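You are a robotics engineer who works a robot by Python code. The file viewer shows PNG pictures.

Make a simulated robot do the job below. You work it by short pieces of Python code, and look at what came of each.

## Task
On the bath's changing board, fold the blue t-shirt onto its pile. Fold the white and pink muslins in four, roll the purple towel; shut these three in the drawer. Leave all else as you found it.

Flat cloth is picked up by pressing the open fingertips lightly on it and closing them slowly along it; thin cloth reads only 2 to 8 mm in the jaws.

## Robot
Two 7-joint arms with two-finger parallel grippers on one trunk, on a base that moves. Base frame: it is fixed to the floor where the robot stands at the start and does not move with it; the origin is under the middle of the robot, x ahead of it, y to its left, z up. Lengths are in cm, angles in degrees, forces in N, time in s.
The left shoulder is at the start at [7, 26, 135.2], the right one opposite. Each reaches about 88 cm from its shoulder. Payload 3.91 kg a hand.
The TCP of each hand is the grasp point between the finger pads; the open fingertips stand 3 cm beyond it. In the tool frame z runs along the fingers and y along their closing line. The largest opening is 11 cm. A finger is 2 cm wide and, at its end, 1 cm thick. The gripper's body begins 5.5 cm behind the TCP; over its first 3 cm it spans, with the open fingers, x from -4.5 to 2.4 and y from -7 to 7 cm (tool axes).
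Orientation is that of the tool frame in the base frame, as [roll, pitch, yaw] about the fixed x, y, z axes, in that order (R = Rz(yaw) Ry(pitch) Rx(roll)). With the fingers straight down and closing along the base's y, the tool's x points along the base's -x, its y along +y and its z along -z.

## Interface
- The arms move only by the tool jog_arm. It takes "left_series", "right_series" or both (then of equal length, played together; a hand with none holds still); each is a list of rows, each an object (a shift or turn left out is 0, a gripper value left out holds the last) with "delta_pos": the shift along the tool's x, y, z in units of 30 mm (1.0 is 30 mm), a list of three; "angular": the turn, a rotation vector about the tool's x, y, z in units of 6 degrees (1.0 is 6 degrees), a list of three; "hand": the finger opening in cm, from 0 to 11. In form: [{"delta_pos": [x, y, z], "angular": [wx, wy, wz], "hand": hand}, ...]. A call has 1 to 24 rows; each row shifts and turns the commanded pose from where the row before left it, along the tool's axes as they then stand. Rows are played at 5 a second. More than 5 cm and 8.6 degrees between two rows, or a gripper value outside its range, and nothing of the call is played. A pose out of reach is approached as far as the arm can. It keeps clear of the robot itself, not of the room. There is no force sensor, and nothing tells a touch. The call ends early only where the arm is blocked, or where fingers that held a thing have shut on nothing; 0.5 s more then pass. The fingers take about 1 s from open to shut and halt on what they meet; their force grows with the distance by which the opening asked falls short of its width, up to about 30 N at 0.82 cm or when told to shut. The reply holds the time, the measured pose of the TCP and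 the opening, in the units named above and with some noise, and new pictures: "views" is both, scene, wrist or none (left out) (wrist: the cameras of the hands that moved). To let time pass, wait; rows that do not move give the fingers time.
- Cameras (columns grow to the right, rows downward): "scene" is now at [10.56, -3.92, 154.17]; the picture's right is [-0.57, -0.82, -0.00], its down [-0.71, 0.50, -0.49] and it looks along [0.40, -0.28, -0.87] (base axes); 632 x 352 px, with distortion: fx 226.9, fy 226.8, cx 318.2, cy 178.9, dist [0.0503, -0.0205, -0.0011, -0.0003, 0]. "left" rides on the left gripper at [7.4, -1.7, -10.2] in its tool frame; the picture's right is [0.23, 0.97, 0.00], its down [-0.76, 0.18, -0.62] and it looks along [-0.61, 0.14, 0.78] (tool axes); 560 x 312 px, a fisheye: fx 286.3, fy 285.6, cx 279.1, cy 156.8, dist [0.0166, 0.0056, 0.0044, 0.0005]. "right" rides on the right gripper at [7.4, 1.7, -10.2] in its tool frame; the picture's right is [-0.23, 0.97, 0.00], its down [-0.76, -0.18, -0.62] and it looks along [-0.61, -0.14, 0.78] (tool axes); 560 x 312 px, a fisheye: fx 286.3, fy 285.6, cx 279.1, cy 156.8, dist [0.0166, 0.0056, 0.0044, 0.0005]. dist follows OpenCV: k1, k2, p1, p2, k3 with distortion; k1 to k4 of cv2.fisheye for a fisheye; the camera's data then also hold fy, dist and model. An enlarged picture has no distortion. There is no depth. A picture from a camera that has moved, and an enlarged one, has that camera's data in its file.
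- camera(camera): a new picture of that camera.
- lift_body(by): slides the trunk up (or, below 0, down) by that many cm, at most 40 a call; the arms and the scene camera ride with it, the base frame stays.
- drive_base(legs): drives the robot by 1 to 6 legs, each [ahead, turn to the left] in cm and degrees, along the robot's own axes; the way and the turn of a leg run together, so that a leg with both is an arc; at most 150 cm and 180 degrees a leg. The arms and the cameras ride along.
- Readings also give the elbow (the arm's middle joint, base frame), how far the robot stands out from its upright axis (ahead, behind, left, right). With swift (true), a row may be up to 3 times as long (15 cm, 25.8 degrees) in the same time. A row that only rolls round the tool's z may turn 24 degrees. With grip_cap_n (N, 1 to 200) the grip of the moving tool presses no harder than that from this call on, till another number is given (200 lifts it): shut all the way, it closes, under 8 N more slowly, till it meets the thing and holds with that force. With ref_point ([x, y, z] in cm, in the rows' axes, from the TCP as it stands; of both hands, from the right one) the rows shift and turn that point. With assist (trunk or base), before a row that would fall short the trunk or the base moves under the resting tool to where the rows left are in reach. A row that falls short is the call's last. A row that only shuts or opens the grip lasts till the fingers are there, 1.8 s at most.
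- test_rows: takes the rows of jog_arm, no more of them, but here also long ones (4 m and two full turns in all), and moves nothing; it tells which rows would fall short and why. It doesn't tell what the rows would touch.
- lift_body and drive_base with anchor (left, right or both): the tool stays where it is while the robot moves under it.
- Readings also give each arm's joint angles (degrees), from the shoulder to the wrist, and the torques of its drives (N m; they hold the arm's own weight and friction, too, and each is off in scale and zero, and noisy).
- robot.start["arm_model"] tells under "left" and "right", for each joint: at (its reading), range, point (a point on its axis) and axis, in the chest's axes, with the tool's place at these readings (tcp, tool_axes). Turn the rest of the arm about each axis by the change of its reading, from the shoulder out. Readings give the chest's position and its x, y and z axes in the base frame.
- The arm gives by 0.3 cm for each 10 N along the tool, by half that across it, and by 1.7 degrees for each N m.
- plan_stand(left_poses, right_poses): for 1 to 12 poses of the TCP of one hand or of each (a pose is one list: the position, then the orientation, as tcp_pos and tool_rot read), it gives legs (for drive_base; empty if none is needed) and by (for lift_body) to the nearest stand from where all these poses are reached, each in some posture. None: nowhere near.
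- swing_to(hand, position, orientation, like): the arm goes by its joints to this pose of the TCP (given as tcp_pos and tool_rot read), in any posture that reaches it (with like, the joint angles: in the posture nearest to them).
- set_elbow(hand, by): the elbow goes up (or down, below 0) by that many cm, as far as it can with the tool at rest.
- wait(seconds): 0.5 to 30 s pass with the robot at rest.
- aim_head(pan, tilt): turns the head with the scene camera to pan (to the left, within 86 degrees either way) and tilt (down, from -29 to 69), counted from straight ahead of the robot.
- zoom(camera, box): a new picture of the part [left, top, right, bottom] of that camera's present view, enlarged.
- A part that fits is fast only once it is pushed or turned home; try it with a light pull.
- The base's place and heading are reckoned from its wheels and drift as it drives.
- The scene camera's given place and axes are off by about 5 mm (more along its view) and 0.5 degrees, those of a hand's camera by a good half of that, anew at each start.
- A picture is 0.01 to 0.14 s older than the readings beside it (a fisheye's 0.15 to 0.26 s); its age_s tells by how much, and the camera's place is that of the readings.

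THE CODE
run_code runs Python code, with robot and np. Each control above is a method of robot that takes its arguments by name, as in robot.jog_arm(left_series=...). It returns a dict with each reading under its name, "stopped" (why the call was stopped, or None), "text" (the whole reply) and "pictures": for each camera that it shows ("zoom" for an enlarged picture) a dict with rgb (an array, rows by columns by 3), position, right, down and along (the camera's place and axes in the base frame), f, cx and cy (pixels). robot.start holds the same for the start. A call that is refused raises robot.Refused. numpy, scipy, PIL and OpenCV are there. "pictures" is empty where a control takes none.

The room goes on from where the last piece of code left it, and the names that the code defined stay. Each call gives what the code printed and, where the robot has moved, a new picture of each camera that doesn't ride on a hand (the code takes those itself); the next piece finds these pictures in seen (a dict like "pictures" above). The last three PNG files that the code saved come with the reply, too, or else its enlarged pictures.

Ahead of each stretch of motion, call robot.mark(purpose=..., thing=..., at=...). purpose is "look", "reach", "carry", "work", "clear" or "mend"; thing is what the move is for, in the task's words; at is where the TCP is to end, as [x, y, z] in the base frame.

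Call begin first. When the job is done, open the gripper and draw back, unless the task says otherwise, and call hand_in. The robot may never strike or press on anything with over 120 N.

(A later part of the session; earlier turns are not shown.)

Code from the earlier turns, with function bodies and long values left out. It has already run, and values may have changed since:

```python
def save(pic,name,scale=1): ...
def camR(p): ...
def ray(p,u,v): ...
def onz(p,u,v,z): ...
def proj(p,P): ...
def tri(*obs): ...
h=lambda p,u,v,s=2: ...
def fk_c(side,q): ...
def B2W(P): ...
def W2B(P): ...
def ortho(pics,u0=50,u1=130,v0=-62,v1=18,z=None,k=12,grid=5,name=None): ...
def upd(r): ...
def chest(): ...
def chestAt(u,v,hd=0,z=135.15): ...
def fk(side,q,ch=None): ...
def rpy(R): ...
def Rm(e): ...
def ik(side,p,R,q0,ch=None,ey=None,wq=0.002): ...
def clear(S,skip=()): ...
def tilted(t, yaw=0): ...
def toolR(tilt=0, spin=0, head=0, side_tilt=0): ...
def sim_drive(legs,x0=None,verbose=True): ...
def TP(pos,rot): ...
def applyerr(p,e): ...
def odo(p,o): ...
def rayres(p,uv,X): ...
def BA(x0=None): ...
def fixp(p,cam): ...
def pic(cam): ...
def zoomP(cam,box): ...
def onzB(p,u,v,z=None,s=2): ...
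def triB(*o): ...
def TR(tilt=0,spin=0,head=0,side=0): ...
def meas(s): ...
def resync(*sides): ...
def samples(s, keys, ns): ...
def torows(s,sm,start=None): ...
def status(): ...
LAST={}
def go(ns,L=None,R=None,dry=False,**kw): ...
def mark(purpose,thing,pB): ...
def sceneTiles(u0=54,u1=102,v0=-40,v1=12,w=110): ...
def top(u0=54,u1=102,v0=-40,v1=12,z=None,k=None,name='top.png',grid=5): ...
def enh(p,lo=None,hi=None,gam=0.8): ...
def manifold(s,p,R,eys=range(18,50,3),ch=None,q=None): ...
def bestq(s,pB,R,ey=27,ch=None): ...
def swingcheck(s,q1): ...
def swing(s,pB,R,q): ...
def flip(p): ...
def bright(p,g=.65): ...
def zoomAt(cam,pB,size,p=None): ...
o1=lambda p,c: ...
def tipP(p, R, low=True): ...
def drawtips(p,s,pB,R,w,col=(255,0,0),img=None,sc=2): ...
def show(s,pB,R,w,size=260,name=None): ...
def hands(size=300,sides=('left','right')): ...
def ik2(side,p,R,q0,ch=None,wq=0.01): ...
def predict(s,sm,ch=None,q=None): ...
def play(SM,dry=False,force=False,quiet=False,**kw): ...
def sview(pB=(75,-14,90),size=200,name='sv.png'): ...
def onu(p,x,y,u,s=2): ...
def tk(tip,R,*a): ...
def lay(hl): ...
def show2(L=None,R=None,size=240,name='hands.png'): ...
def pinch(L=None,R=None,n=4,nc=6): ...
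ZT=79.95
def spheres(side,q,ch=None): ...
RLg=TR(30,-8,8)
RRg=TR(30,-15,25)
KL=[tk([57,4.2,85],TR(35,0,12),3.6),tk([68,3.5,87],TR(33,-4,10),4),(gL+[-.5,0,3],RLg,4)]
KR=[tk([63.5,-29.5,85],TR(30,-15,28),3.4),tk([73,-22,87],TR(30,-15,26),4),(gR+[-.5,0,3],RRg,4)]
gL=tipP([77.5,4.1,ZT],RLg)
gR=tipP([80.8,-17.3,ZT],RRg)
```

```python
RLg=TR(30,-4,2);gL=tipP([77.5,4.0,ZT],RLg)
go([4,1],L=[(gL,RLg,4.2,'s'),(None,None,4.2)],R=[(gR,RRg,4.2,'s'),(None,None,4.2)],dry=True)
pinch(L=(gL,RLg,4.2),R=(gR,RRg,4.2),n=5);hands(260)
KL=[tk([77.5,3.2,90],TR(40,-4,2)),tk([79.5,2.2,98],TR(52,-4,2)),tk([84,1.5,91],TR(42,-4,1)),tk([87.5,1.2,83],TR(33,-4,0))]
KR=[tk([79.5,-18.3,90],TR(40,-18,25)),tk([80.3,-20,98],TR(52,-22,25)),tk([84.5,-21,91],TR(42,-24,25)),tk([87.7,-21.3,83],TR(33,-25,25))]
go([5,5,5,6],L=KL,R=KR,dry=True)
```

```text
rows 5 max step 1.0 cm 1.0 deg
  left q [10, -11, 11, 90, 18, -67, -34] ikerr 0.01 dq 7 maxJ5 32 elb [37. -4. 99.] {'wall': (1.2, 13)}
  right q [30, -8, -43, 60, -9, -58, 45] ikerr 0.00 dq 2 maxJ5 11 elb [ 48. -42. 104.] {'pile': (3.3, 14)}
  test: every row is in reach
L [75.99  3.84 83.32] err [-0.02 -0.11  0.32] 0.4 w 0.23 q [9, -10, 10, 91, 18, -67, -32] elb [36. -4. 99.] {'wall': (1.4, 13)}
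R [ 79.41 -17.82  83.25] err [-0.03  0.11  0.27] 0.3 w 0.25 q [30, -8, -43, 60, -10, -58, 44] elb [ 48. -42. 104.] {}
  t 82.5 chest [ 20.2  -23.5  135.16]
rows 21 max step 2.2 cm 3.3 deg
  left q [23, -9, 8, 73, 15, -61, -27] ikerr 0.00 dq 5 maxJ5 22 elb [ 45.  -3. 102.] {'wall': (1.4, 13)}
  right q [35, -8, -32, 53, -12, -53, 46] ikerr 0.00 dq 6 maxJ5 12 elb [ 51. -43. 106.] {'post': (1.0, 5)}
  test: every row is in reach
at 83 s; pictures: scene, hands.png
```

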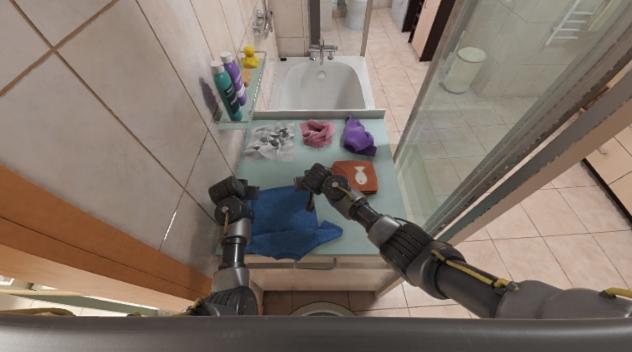

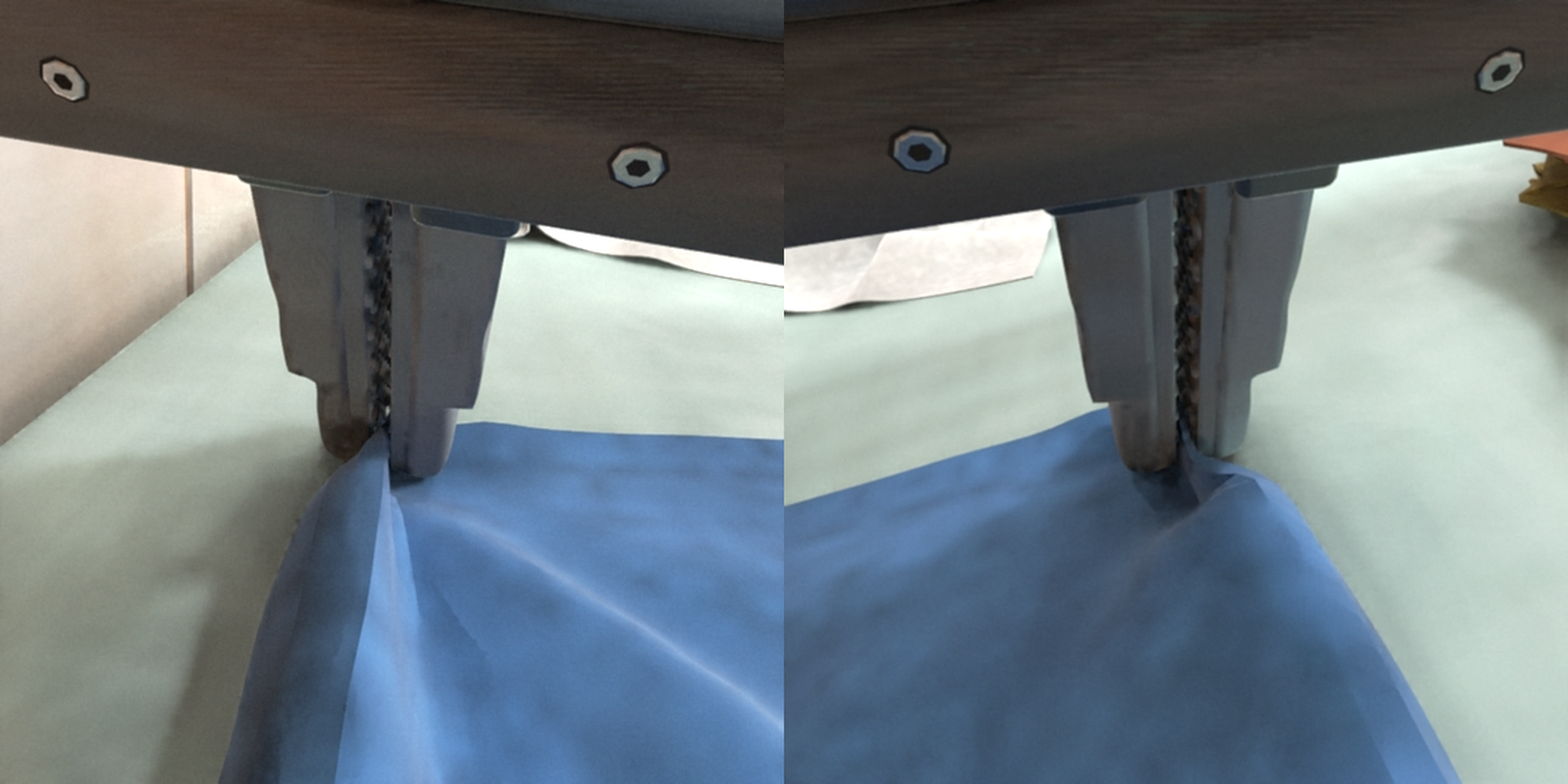

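```python
def elbows(ns,L=None,R=None):
    for s,K in(('left',L),('right',R)):
        if not K: continue
        Q,e,w=predict(s,samples(s,K,ns));c,C=chest()
        E=np.array([C.T@(fk(s,q)[2][3]-c) for q in Q]);print(s,'ey',np.abs(E[::2,1]).round(0).astype(int).tolist(),'J5',np.array(Q)[::2,4].round(0).astype(int).tolist(),w,round(e,2))
for a,b in((-1,22),(-3,20)):
    KL=[tk([77.5,3.2,90],TR(40,-2,a)),tk([79.5,2.2,98],TR(52,0,a)),tk([84,1.5,91],TR(42,0,a-1)),tk([87.5,1.2,83],TR(33,0,a-2))]
    KR=[tk([79.5,-18.3,90],TR(40,-15,b+1)),tk([80.3,-20,98],TR(52,-18,b)),tk([84.5,-21,91],TR(42,-22,b+2)),tk([87.7,-21.3,83],TR(33,-25,25))]
    elbows([5,5,5,6],KL,KR)
```

```text
left ey [20, 19, 19, 19, 19, 20, 21, 22, 22, 22, 23] J5 [17, 15, 10, 3, 0, 3, 6, 7, 7, 6, 6] {'wall': (1.3, 13)} 0.01
right ey [19, 21, 23, 25, 27, 27, 25, 23, 21, 20, 19] J5 [-9, -7, -4, 1, 6, 5, -4, -10, -12, -12, -12] {'post': (-1.1, 5), 'glass': (3.3, 5)} 0.0
left ey [20, 19, 19, 19, 19, 20, 22, 23, 24, 24, 24] J5 [16, 10, 0, -10, -13, -10, -5, -3, -2, -2, -1] {'wall': (1.3, 13)} 0.01
right ey [19, 21, 23, 25, 27, 27, 25, 23, 21, 20, 19] J5 [-9, -5, -1, 4, 10, 9, 0, -7, -10, -12, -13] {'post': (-2.0, 5), 'glass': (2.3, 5)} 0.0
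at 83 s; pictures: none, as the robot has not moved
```

```python
for a,b in((6,28),(10,31),(-8,34)):
    KL=[tk([77.5,3.2,90],TR(40,-a,a)),tk([79.5,2.2,98],TR(52,-a,a)),tk([84,1.5,91],TR(42,0,a/2-1)),tk([87.5,1.2,83],TR(33,0,-2))]
    KR=[tk([79.5,-18.3,90],TR(40,-20,b-1)),tk([80.3,-20,98],TR(52,-25,b)),tk([84.5,-21,91],TR(42,-25,b-1)),tk([87.7,-21.3,83],TR(33,-25,26))]
    elbows([5,5,5,6],KL,KR)
```

```text
left ey [20, 21, 22, 23, 23, 23, 21, 20, 19, 20, 20] J5 [19, 25, 33, 38, 40, 36, 28, 23, 19, 16, 14] {'wall': (1.4, 13)} 0.01
right ey [19, 21, 23, 24, 25, 25, 23, 22, 21, 20, 19] J5 [-9, -9, -9, -8, -7, -7, -11, -13, -14, -13, -13] {'post': (2.9, 6)} 0.0
left ey [20, 22, 25, 26, 26, 26, 22, 20, 20, 20, 20] J5 [20, 30, 44, 54, 58, 52, 36, 27, 22, 17, 14] {'wall': (1.5, 13)} 0.01
right ey [19, 21, 22, 23, 24, 24, 23, 22, 21, 20, 19] J5 [-10, -12, -14, -15, -15, -15, -18, -18, -16, -14, -13] {'post': (3.2, 5)} 0.0
left ey [19, 19, 19, 19, 19, 21, 25, 28, 28, 29, 28] J5 [15, -1, -25, -41, -46, -39, -25, -17, -13, -10, -8] {'wall': (-0.3, 9)} 0.02
right ey [19, 21, 22, 23, 23, 23, 22, 22, 21, 20, 19] J5 [-11, -15, -19, -21, -23, -23, -24, -23, -20, -15, -13] {'post': (3.1, 5)} 0.0
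at 83 s; pictures: none, as the robot has not moved
```

```python
KL=[tk([77.5,3.2,90],TR(40,-6,6)),tk([79.5,2.2,98],TR(52,-6,6)),tk([84,1.5,91],TR(42,0,-2)),tk([87.5,1.2,83],TR(33,0,-4))]
KR=[tk([79.5,-18.3,90],TR(40,-20,29)),tk([80.3,-20,98],TR(52,-25,30)),tk([84.5,-21,91],TR(42,-25,29)),tk([87.7,-21.3,83],TR(33,-25,26))]
elbows([5,5,5,6],KL,KR)
mark('work','blue t-shirt',KR[-1][0]);go([5,5,5,6],L=KL,R=KR)
_=top(50,92,-36,12,z=80.3);hands(300)
```

```text
left ey [20, 21, 22, 23, 23, 22, 20, 19, 20, 20, 21] J5 [19, 25, 33, 38, 41, 34, 21, 12, 11, 10, 10] {'wall': (1.4, 13)} 0.01
right ey [19, 21, 22, 23, 24, 24, 23, 22, 21, 20, 19] J5 [-10, -11, -12, -13, -12, -12, -16, -17, -15, -14, -13] {'post': (3.1, 5)} 0.0
rows 21 max step 2.2 cm 3.3 deg
  left q [23, -9, 11, 73, 10, -62, -25] ikerr 0.01 dq 7 maxJ5 41 elb [ 45.  -3. 102.] {'wall': (1.4, 13)}
  right q [35, -8, -32, 52, -13, -53, 45] ikerr 0.00 dq 6 maxJ5 17 elb [ 51. -43. 106.] {'post': (3.1, 5)}
  test: every row is in reach
L [85.84  1.33 85.54] err [-0.03  0.02  0.02] 0.3 w 0.23 q [23, -8, 9, 74, 8, -63, -20] elb [ 45.  -2. 102.] {'wall': (3.4, 13)}
R [ 86.21 -21.99  85.58] err [-0.02  0.02  0.06] 0.4 w 0.23 q [35, -8, -31, 53, -13, -53, 45] elb [ 51. -43. 106.] {}
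  t 87.3 chest [ 20.31 -23.46 135.18]
at 87 s; pictures: scene, top.png, hands.png
```

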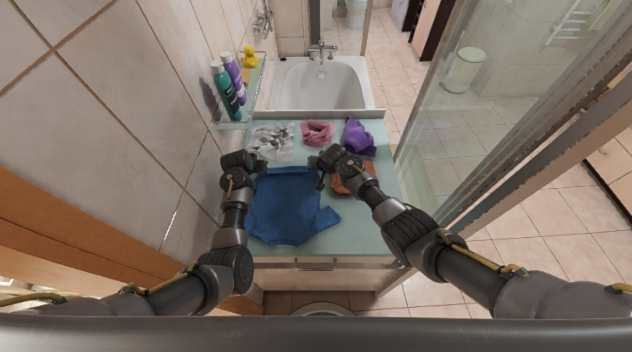

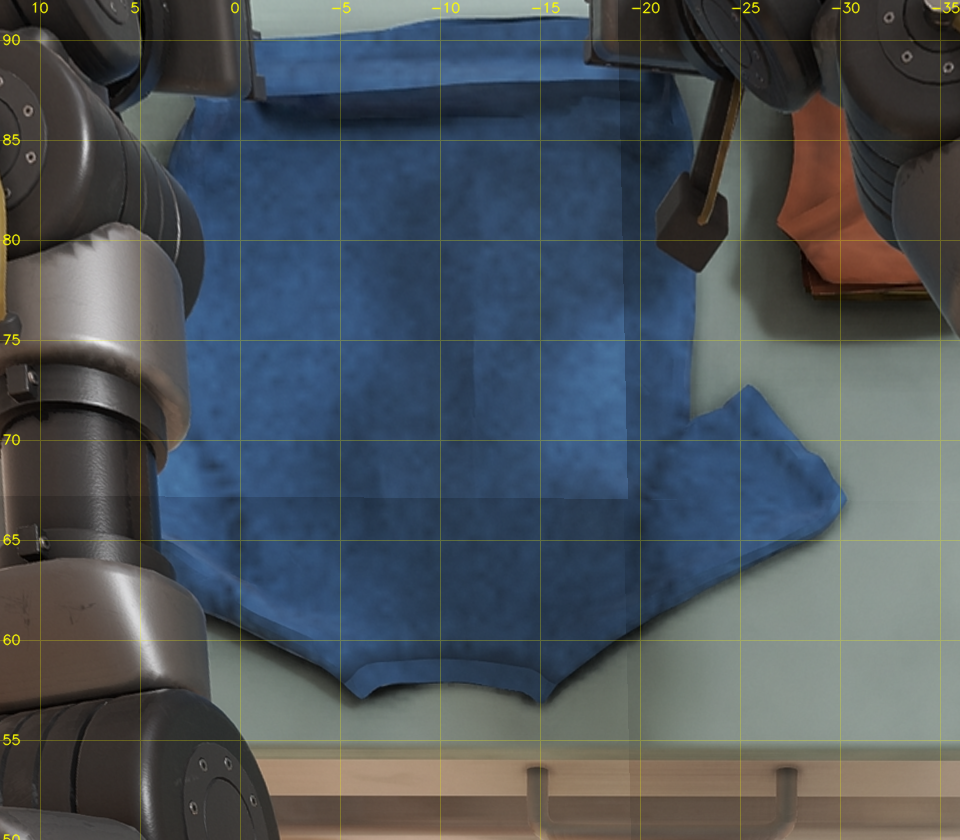

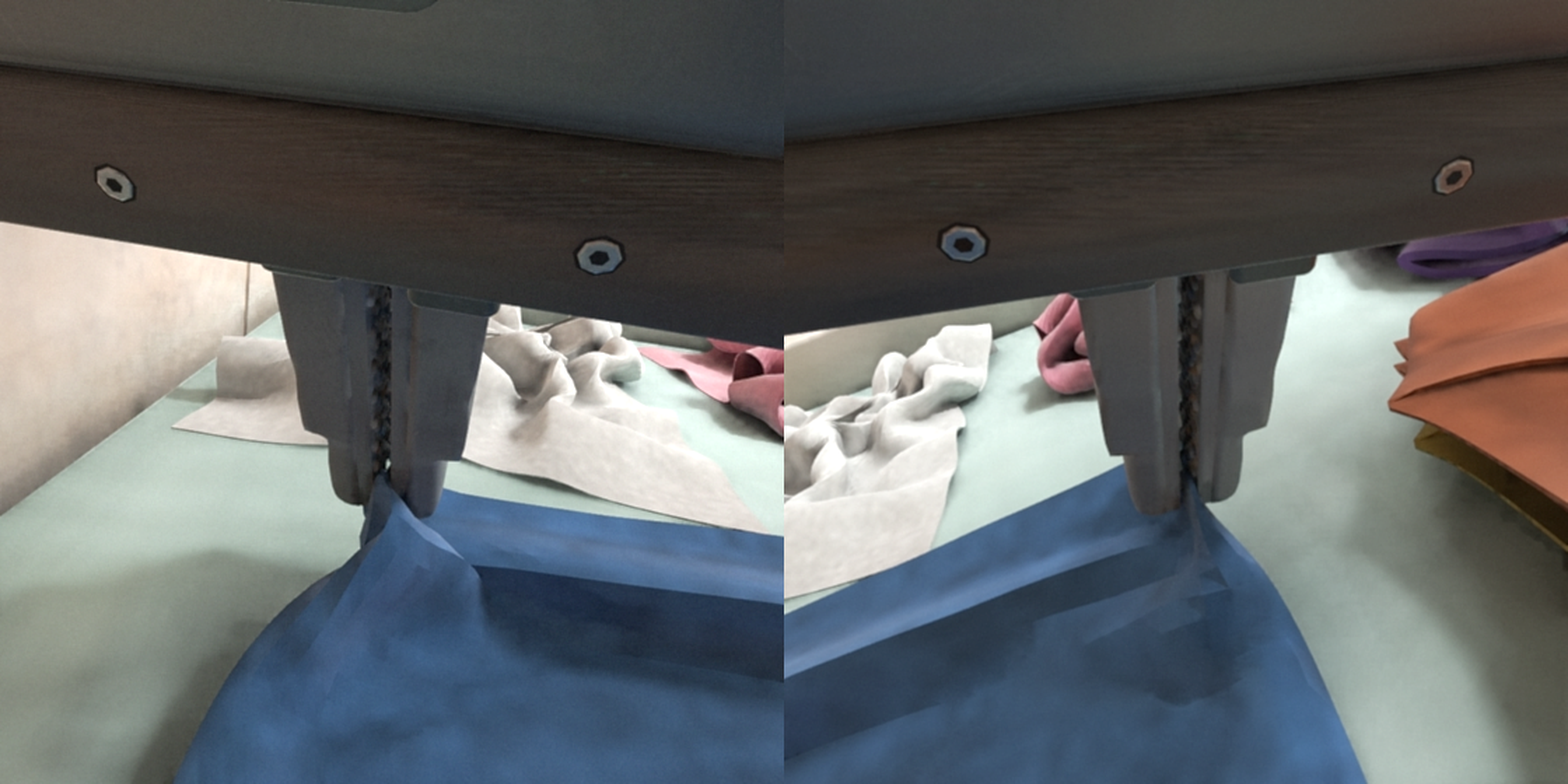

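```python
KL=[tk([87.3,-0.8,84.8],TR(32,3,-6)),tk([87,-4.5,85.3],TR(31,8,-12)),tk([86.2,-8.6,81.2],TR(30,15,-17),0,'s')]
KR=[tk([87.7,-21.5,81],TR(32,-25,27),0,'s'),(None,None,0),(None,None,0)]
elbows([3,3,5],KL,KR)
mark('work','blue t-shirt',KL[-1][0]);go([3,3,5],L=KL,R=KR)
_=top(50,94,-36,12,z=80.3);hands(300)
```

```text
left ey [21, 21, 20, 19, 18, 18] J5 [9, 11, 11, 11, 11, 9] {} 0.0
right ey [19, 19, 19, 19, 19, 19] J5 [-12, -13, -13, -13, -13, -13] {'pile': (1.9, 14)} 0.0
rows 11 max step 1.5 cm 1.3 deg
  left q [23, -13, 5, 69, 9, -63, -14] ikerr 0.00 dq 2 maxJ5 11 elb [ 45.  -6. 102.] {}
  right q [36, -9, -31, 47, -13, -50, 44] ikerr 0.00 dq 3 maxJ5 13 elb [ 51. -42. 107.] {'pile': (1.9, 14)}
  test: every row is in reach
L [84.77 -8.14 83.8 ] err [0.   0.02 0.  ] 0.2 w 0.23 q [23, -11, 3, 70, 5, -63, -8] elb [ 45.  -5. 102.] {}
R [ 86.29 -22.17  83.55] err [0.01 0.06 0.01] 0.3 w 0.23 q [36, -9, -31, 47, -12, -50, 44] elb [ 51. -42. 107.] {'pile': (1.9, 14)}
  t 90.0 chest [ 20.3  -23.44 135.17]
at 90 s; pictures: scene, top.png, hands.png
```

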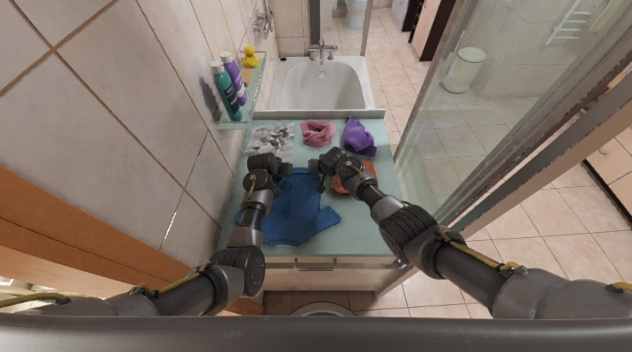

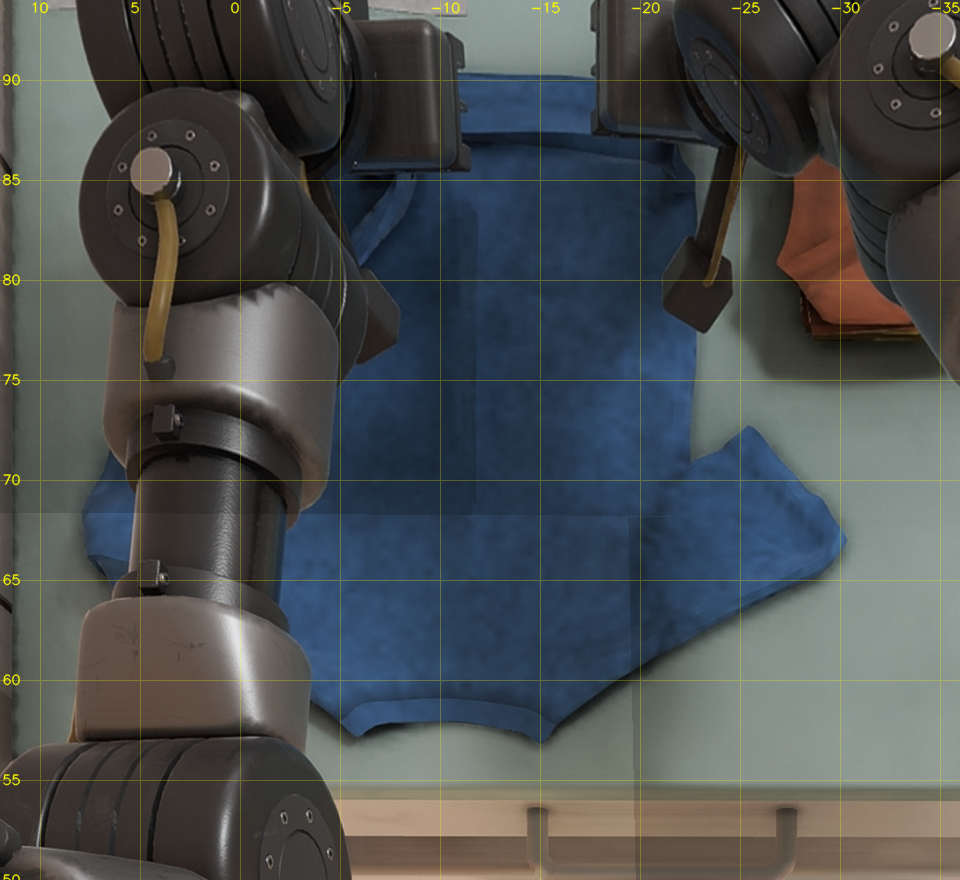

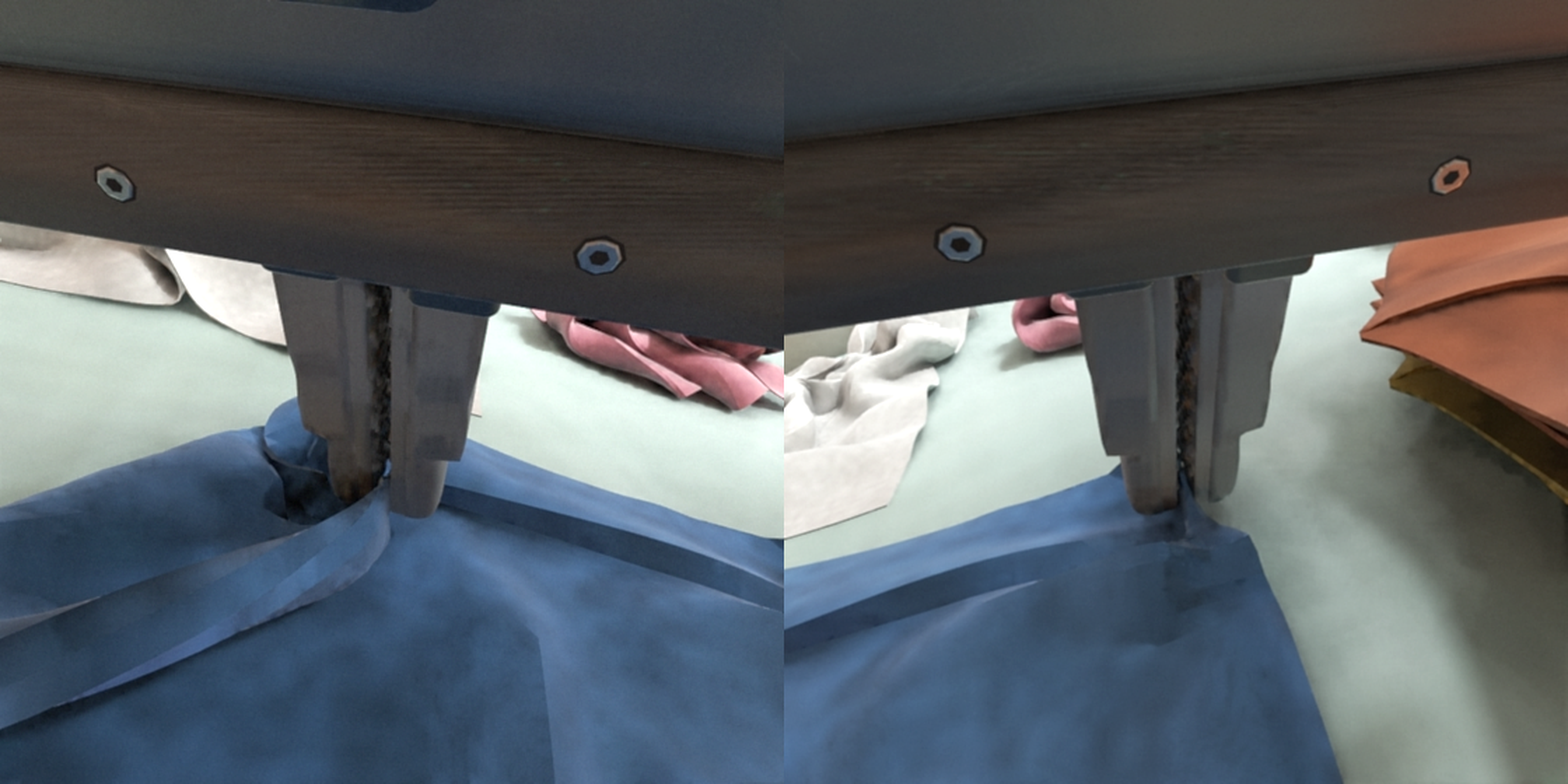

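```python
KL=[(None,None,2.2),tk([85.5,-8.5,85],TR(30,15,-16),2.6),tk([76,-3,87],TR(32,8,-7),3.4),tk([64,3.5,86],TR(34,-6,6),4)]
elbows([3,3,4,5],KL)
mark('reach','blue t-shirt',KL[-1][0]);go([3,3,4,5],L=KL)
_=top(50,94,-36,12,z=80.3);hands(312,('left',))
```

```text
left ey [19, 19, 19, 19, 22, 24, 29, 34] J5 [5, 5, 7, 10, 12, 14, 19, 28] {'wall': (2.2, 13)} 0.02
rows 15 max step 3.5 cm 1.9 deg
  left q [-11, 14, -19, 121, 28, -75, -5] ikerr 0.02 dq 8 maxJ5 28 elb [23. 11. 98.] {'wall': (2.2, 13)}
  test: every row is in reach
L [62.31  3.23 88.44] err [-0.02 -0.09 -0.05] 0.3 w 4.07 q [-11, 14, -19, 121, 28, -74, -6] elb [23. 10. 98.] {'wall': (2.3, 13)}
R [ 86.34 -22.22  83.51] err [ 0.05  0.01 -0.03] 0.3 w 0.23 q [36, -9, -31, 47, -13, -50, 44] elb [ 51. -42. 107.] {'pile': (1.9, 14)}
  t 94.2 chest [ 20.37 -23.46 135.16]
at 94 s; pictures: scene, top.png, hands.png
```

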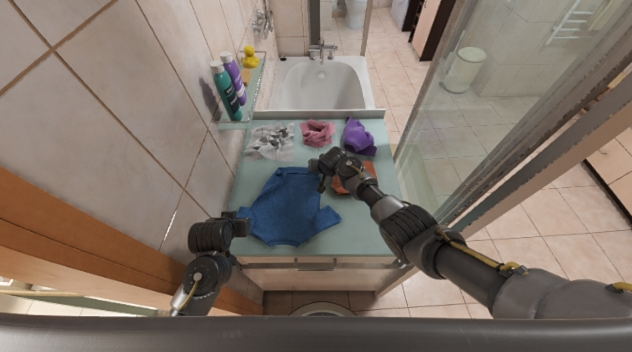

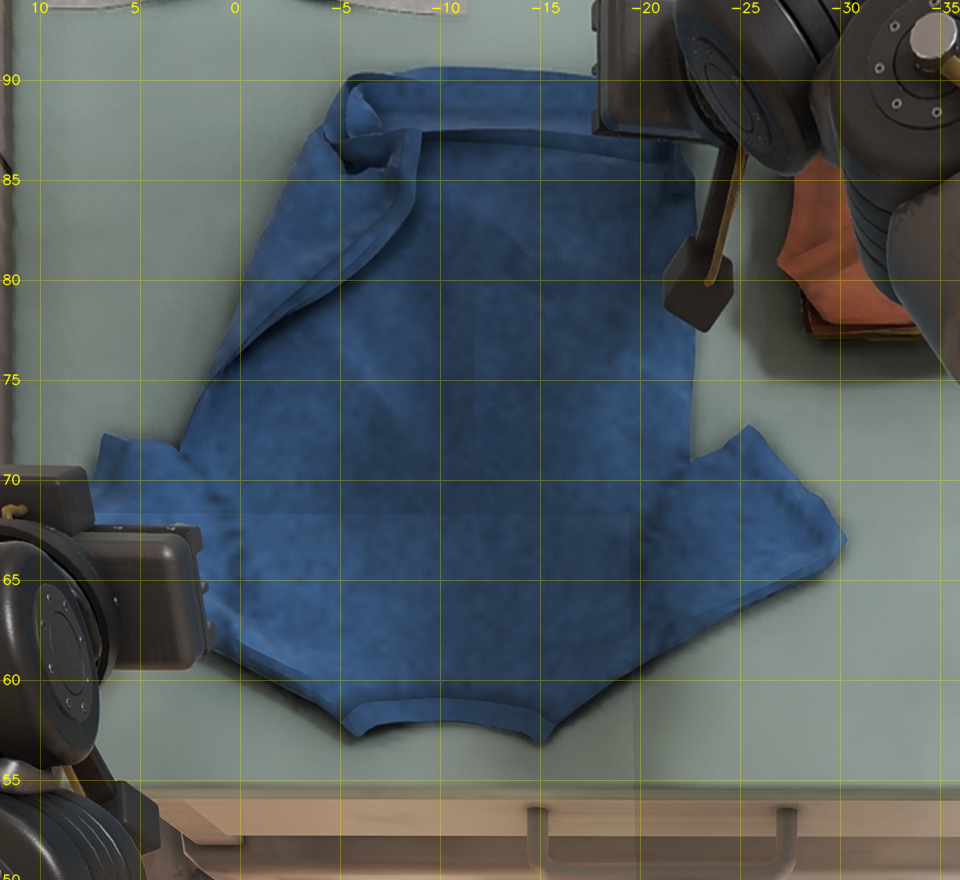

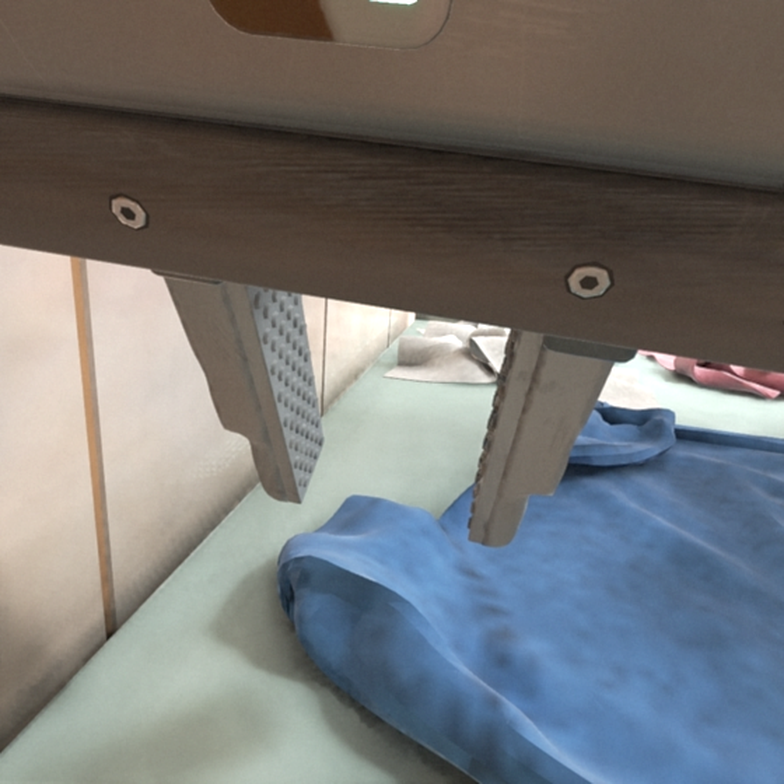

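```python
RLg=TR(33,-12,12);gL=tipP([67.6,5.2,80.15],RLg)
KL=[(gL+[-1.2,-.6,4],TR(33,-9,9),4),(gL+[-.4,-.2,2.5],RLg,4),(gL,RLg,4,'s')]
KR=[tk([87.5,-20,84.2],TR(34,-25,28)),tk([87.2,-17,84.6],TR(35,-27,29)),tk([86.8,-14,81.3],TR(35,-29,31),0,'s')]
elbows([3,3,5],KL,KR)
mark('work','blue t-shirt',KR[-1][0]);go([3,3,5],L=KL,R=KR)
hands(300)
```

```text
left ey [33, 33, 33, 33, 32, 32] J5 [27, 24, 27, 25, 22, 21] {'wall': (1.1, 13)} 0.01
right ey [19, 19, 18, 16, 16, 15] J5 [-13, -13, -11, -10, -11, -14] {'pile': (2.9, 14)} 0.01
rows 11 max step 1.4 cm 0.9 deg
  left q [-7, 9, -14, 107, 21, -67, -4] ikerr 0.01 dq 2 maxJ5 27 elb [26.  8. 98.] {'wall': (1.1, 13)}
  right q [42, -13, -45, 37, -14, -41, 60] ikerr 0.01 dq 5 maxJ5 14 elb [ 53. -39. 110.] {'pile': (2.9, 14)}
  test: every row is in reach
L [66.01  4.86 83.5 ] err [ 0.   -0.    0.35] 0.6 w 3.93 q [-7, 10, -13, 108, 19, -67, -2] elb [26.  8. 98.] {'wall': (1.0, 13)}
R [ 85.26 -14.82  83.85] err [-0.06  0.06  0.09] 0.2 w 0.23 q [40, -15, -38, 38, -10, -42, 50] elb [ 52. -38. 109.] {}
  t 97.2 chest [ 20.24 -23.46 135.2 ]
at 97 s; pictures: scene, hands.png
```

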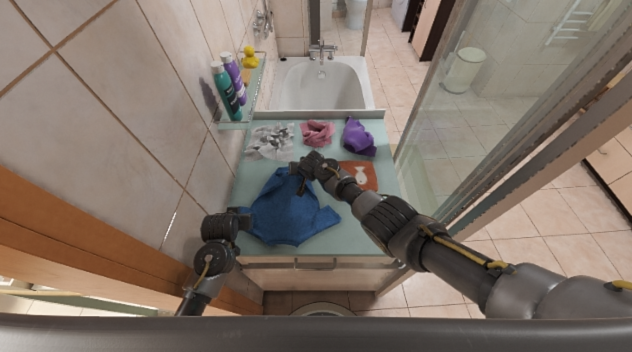

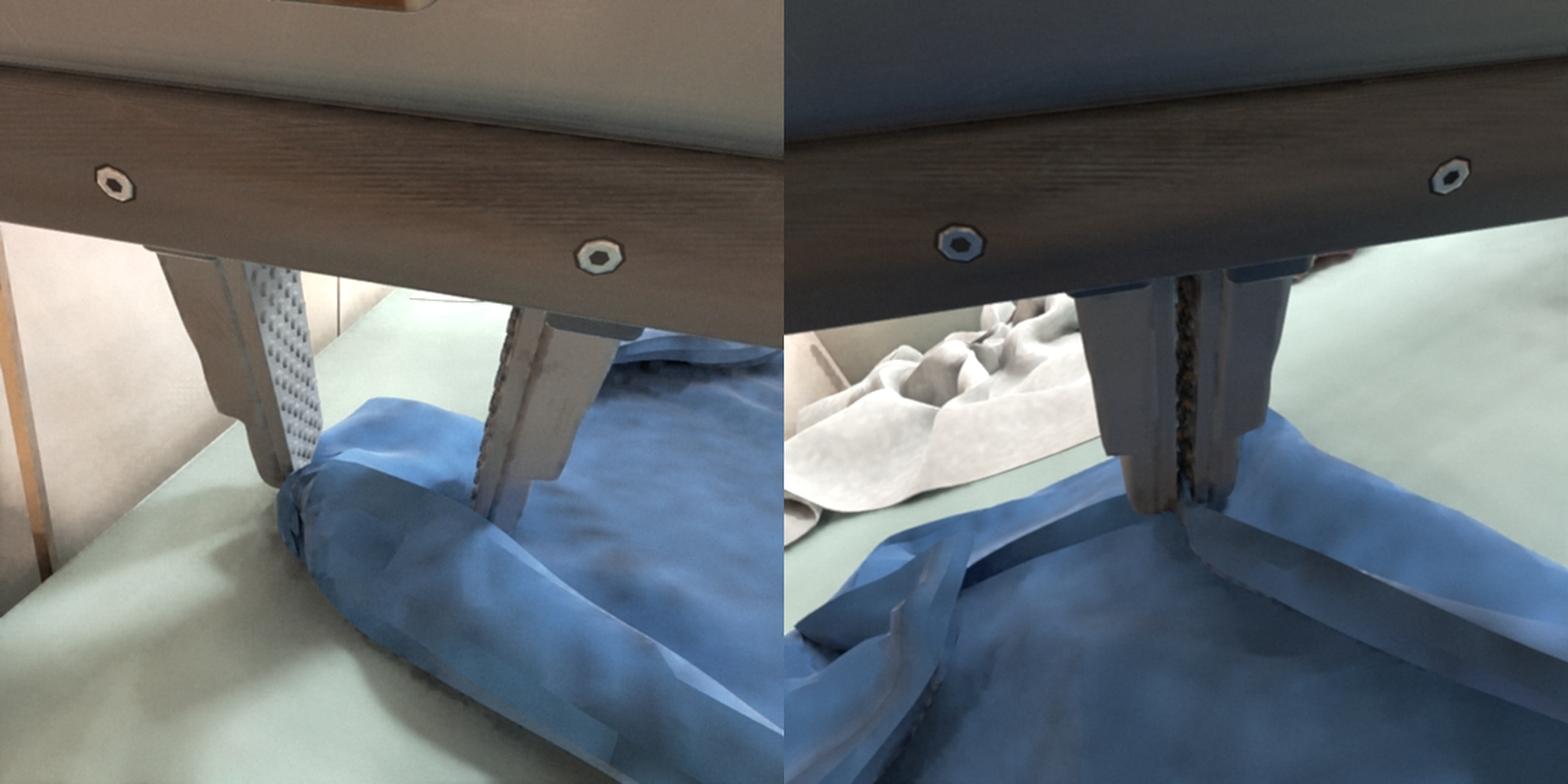

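```python
RRg=TR(30,-25,27);gR=tipP([67.6,-27.9,ZT+.1],RRg)
KL=[(None,None,2),(None,None,0),(None,None,0),(None,None,0)]
KR=[(None,None,2.2),tk([86,-14.3,85],TR(35,-29,31),2.6),tk([76,-22,87],TR(33,-27,30),3.4),(gR+[-.3,0,3],RRg,4)]
elbows([3,3,4,5],None,KR)
mark('reach','blue t-shirt',gR);go([3,3,4,5],L=KL,R=KR)
_=top(50,94,-36,12,z=80.3);show2(None,(gR,RRg,4))
KL=[tk([67.6,3,85.5],TR(33,-8,6)),tk([67.7,-3.5,87.5],TR(32,3,-8)),tk([67.8,-10,81.6],TR(30,15,-18),0,'s')]
elbows([3,4,6],KL)
```

```text
right ey [15, 15, 17, 19, 24, 26, 29, 31] J5 [-14, -15, -17, -21, -28, -34, -34, -31] {'post': (1.4, 5)} 0.03
rows 15 max step 4.0 cm 0.8 deg
  left q [-7, 10, -14, 107, 20, -67, -3] ikerr 0.00 dq 1 maxJ5 20 elb [26.  9. 98.] {'wall': (1.1, 13)}
  right q [12, 11, -39, 103, -31, -73, 72] ikerr 0.03 dq 12 maxJ5 34 elb [ 37. -55.  99.] {'post': (1.4, 5)}
  test: every row is in reach
L [66.02  4.77 83.34] err [ 0.02 -0.09  0.19] 0.4 w 0.44 q [-7, 10, -14, 108, 19, -67, -2] elb [26.  8. 98.] {'wall': (1.2, 13)}
R [ 65.97 -28.63  86.08] err [ 0.   -0.05  0.02] 0.2 w 3.98 q [7, 8, -34, 104, -21, -74, 56] elb [ 34. -53.  98.] {}
  t 105.9 chest [ 20.29 -23.47 135.12]
left ey [32, 32, 29, 26, 24, 22, 21] J5 [20, 20, 16, 15, 15, 13, 11] {'wall': (1.5, 13)} 0.01
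at 106 s; pictures: scene, top.png, hands.png
```

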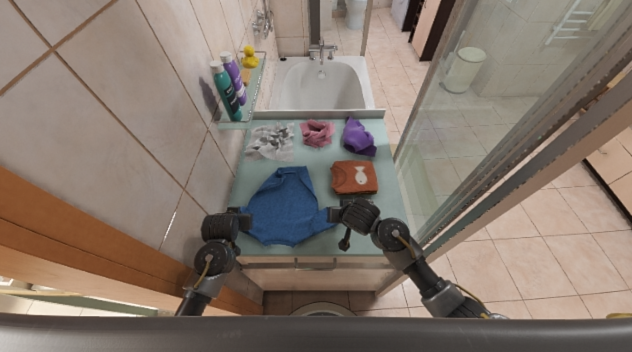

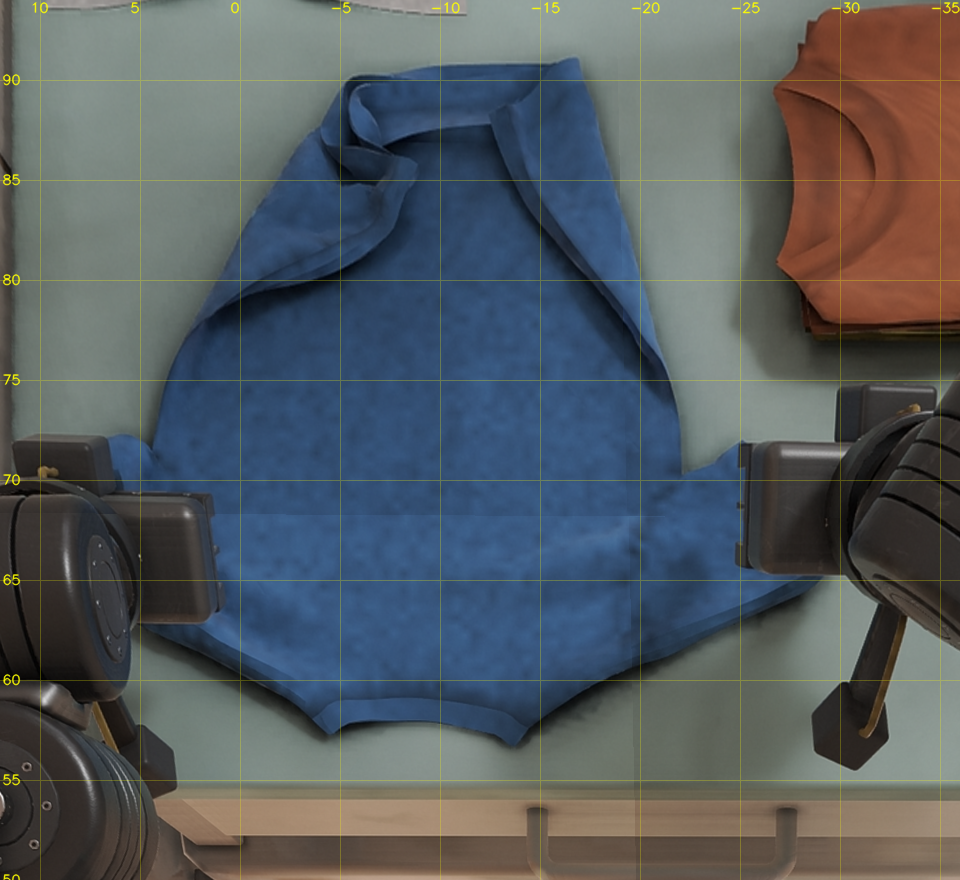

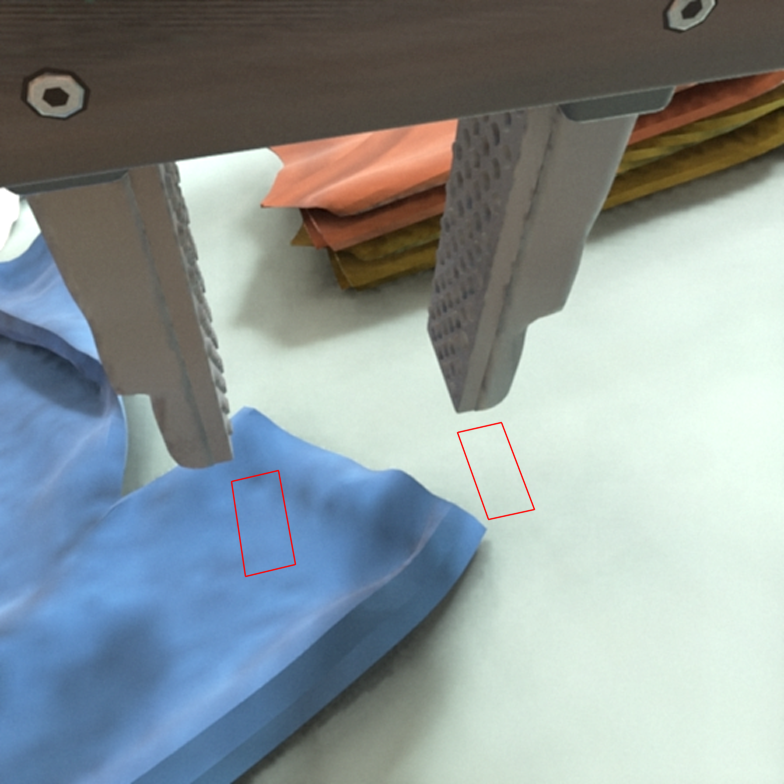

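```python
gR=tipP([66.9,-27.9,ZT+.1],RRg)
KL=[tk([67.6,3,85.5],TR(33,-8,6)),tk([67.6,-2.8,87.3],TR(32,3,-8)),tk([67.4,-7,85],TR(31,10,-14)),tk([67.3,-9.2,81.6],TR(30,15,-17),0,'s')]
KR=[(gR,RRg,4.2,'s'),(None,None,4.2),(None,None,1.6),(None,None,0)]
mark('work','blue t-shirt',KL[-1][0]);go([4,3,4,4],L=KL,R=KR)
hands(300)
```

```text
rows 15 max step 2.2 cm 3.2 deg
  left q [-7, -8, -10, 107, 12, -72, -7] ikerr 0.01 dq 6 maxJ5 21 elb [26. -3. 98.] {'wall': (1.4, 13)}
  right q [8, 10, -40, 99, -15, -69, 56] ikerr 0.00 dq 2 maxJ5 19 elb [ 35. -54.  98.] {}
  test: every row is in reach
L [65.79 -8.76 84.21] err [-0.08 -0.    0.01] 0.3 w 0.41 q [-7, -7, -11, 107, 12, -72, -6] elb [26. -3. 98.] {}
R [ 65.52 -28.7   83.26] err [-0.04 -0.12  0.2 ] 0.4 w 0.32 q [8, 11, -41, 100, -14, -69, 56] elb [ 35. -55.  98.] {}
  t 109.2 chest [ 20.23 -23.48 135.12]
at 110 s; pictures: scene, hands.png
```

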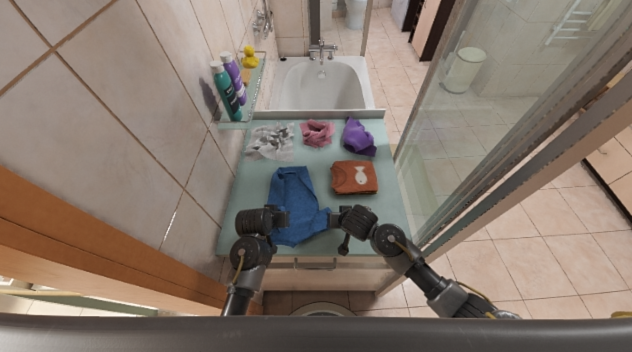

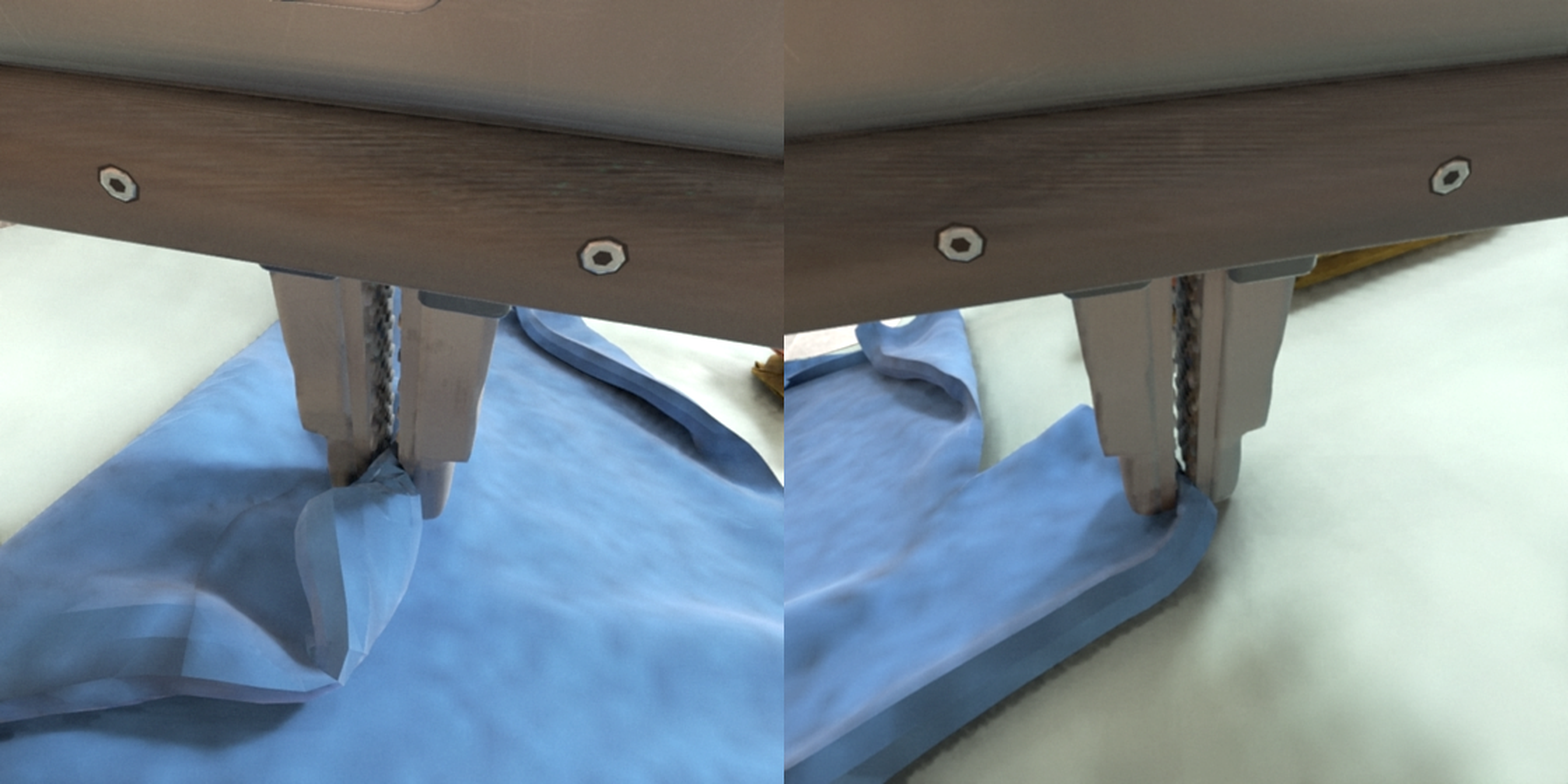

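```python
print([onzB(LAST['left'],x,y,80.3,1.4) for x,y in[(280,320),(140,432),(0,545)]])
print([onzB(LAST['right'],x-784,y,80.3,1.4) for x,y in[(980,475),(970,330)]])
_=top(50,94,-36,12,z=80.3)
```

```text
[array([78.1 , -3.18, 80.3 ]), array([67.8 , -2.53, 80.3 ]), array([63.03, -2.25, 80.3 ])]
[array([ 70.6 , -21.98,  80.3 ]), array([ 86.42, -18.38,  80.3 ])]
at 110 s; pictures: top.png
```

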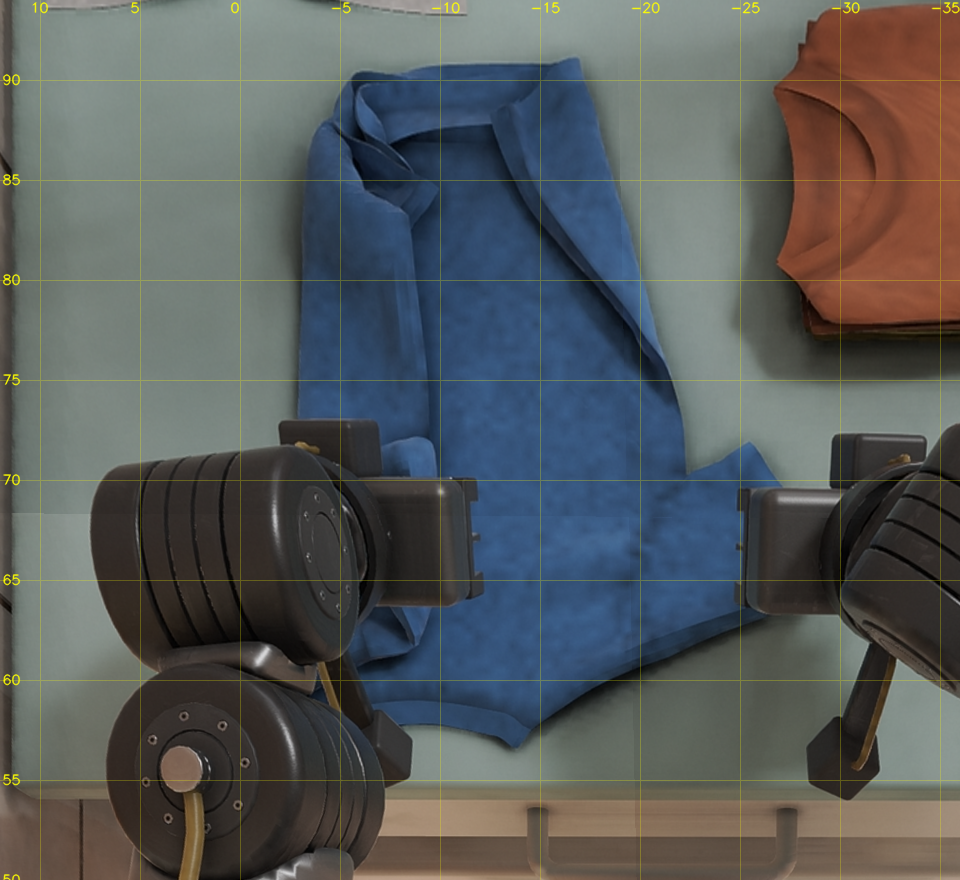

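```python
KL=[(None,None,2.4),tk([67.3,-12.3,82.6],TR(30,15,-17),2.4),tk([66,-11,86.5],TR(32,12,-16),2.6),tk([60,0,88],TR(38,0,-2),3)]
KR=[(None,None,0),(None,None,0),tk([66.9,-27,83],TR(30,-25,27)),tk([66.9,-21,89.3],TR(33,-27,30))]
elbows([3,3,3,5],KL,KR)
mark('work','blue t-shirt',[66,-9,85]);go([3,3,3,5],L=KL,R=KR)
KR=[tk([67,-13,88],TR(33,-30,36)),tk([67.2,-8.3,82.6],TR(33,-32,42),0,'s')]
KL=[tk([56,2.5,88],TR(40,0,2),3),(None,None,3)]
elbows([4,5],KL,KR);go([4,5],L=KL,R=KR,dry=True)
```

```text
left ey [21, 21, 22, 24, 28, 33, 38] J5 [11, 11, 19, 24, 28, 35, 45] {} 0.03
right ey [31, 31, 31, 31, 29, 28, 26] J5 [-15, -15, -15, -15, -17, -17, -16] {} 0.0
rows 14 max step 3.2 cm 2.5 deg
  left q [-12, 24, -37, 129, 45, -70, -5] ikerr 0.03 dq 7 maxJ5 45 elb [ 22.  16. 100.] {}
  right q [12, 3, -43, 107, -16, -82, 58] ikerr 0.00 dq 2 maxJ5 17 elb [ 37. -49.  99.] {}
  test: every row is in reach
L [58.15  0.01 90.33] err [-0.01 -0.05 -0.03] 0.1 w 3.01 q [-10, 26, -41, 129, 49, -70, -4] elb [ 23.  17. 100.] {}
R [ 65.5  -21.91  91.79] err [ 0.02 -0.09 -0.03] 0.2 w 0.3 q [12, 3, -43, 108, -15, -82, 57] elb [ 37. -49.  98.] {}
  t 113.2 chest [ 20.37 -23.5  135.16]
left ey [41, 41, 41, 41, 41] J5 [52, 56, 56, 56, 56] {'wall': (2.7, 13)} 0.01
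right ey [25, 23, 21, 20, 19] J5 [-14, -12, -11, -10, -9] {} 0.0
rows 9 max step 2.3 cm 1.5 deg
  left q [-19, 26, -39, 133, 56, -63, -10] ikerr 0.01 dq 3 maxJ5 56 elb [ 18.  17. 101.] {'wall': (2.7, 13)}
  right q [20, -7, -57, 80, -9, -64, 59] ikerr 0.00 dq 4 maxJ5 14 elb [ 42. -43. 101.] {}
  test: every row is in reach
at 114 s; pictures: scene
```

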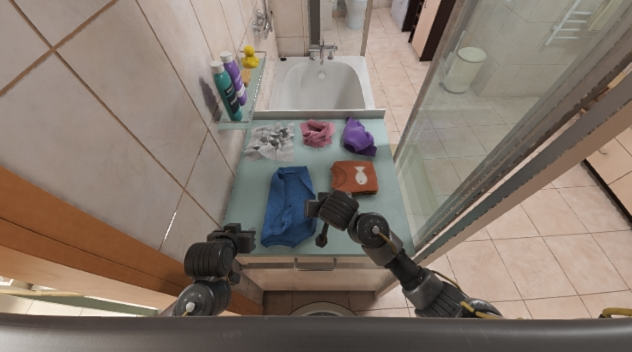

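```python
go([4,5],L=KL,R=KR,quiet=True)
_=top(50,94,-36,12,z=80.5);hands(312,('right',))
```

```text
L [54.05  2.43 90.25] err [-0.02 -0.01 -0.05] 0.3 w 3.01 q [-19, 27, -40, 133, 56, -62, -8] elb [ 18.  18. 102.] {'wall': (2.7, 13)}
R [65.98 -9.38 85.21] err [-0.01  0.02  0.09] 0.4 w 0.3 q [21, -6, -58, 80, -10, -64, 61] elb [ 42. -43. 101.] {}
  t 115.9 chest [ 20.31 -23.43 135.21]
at 116 s; pictures: scene, top.png, hands.png
```

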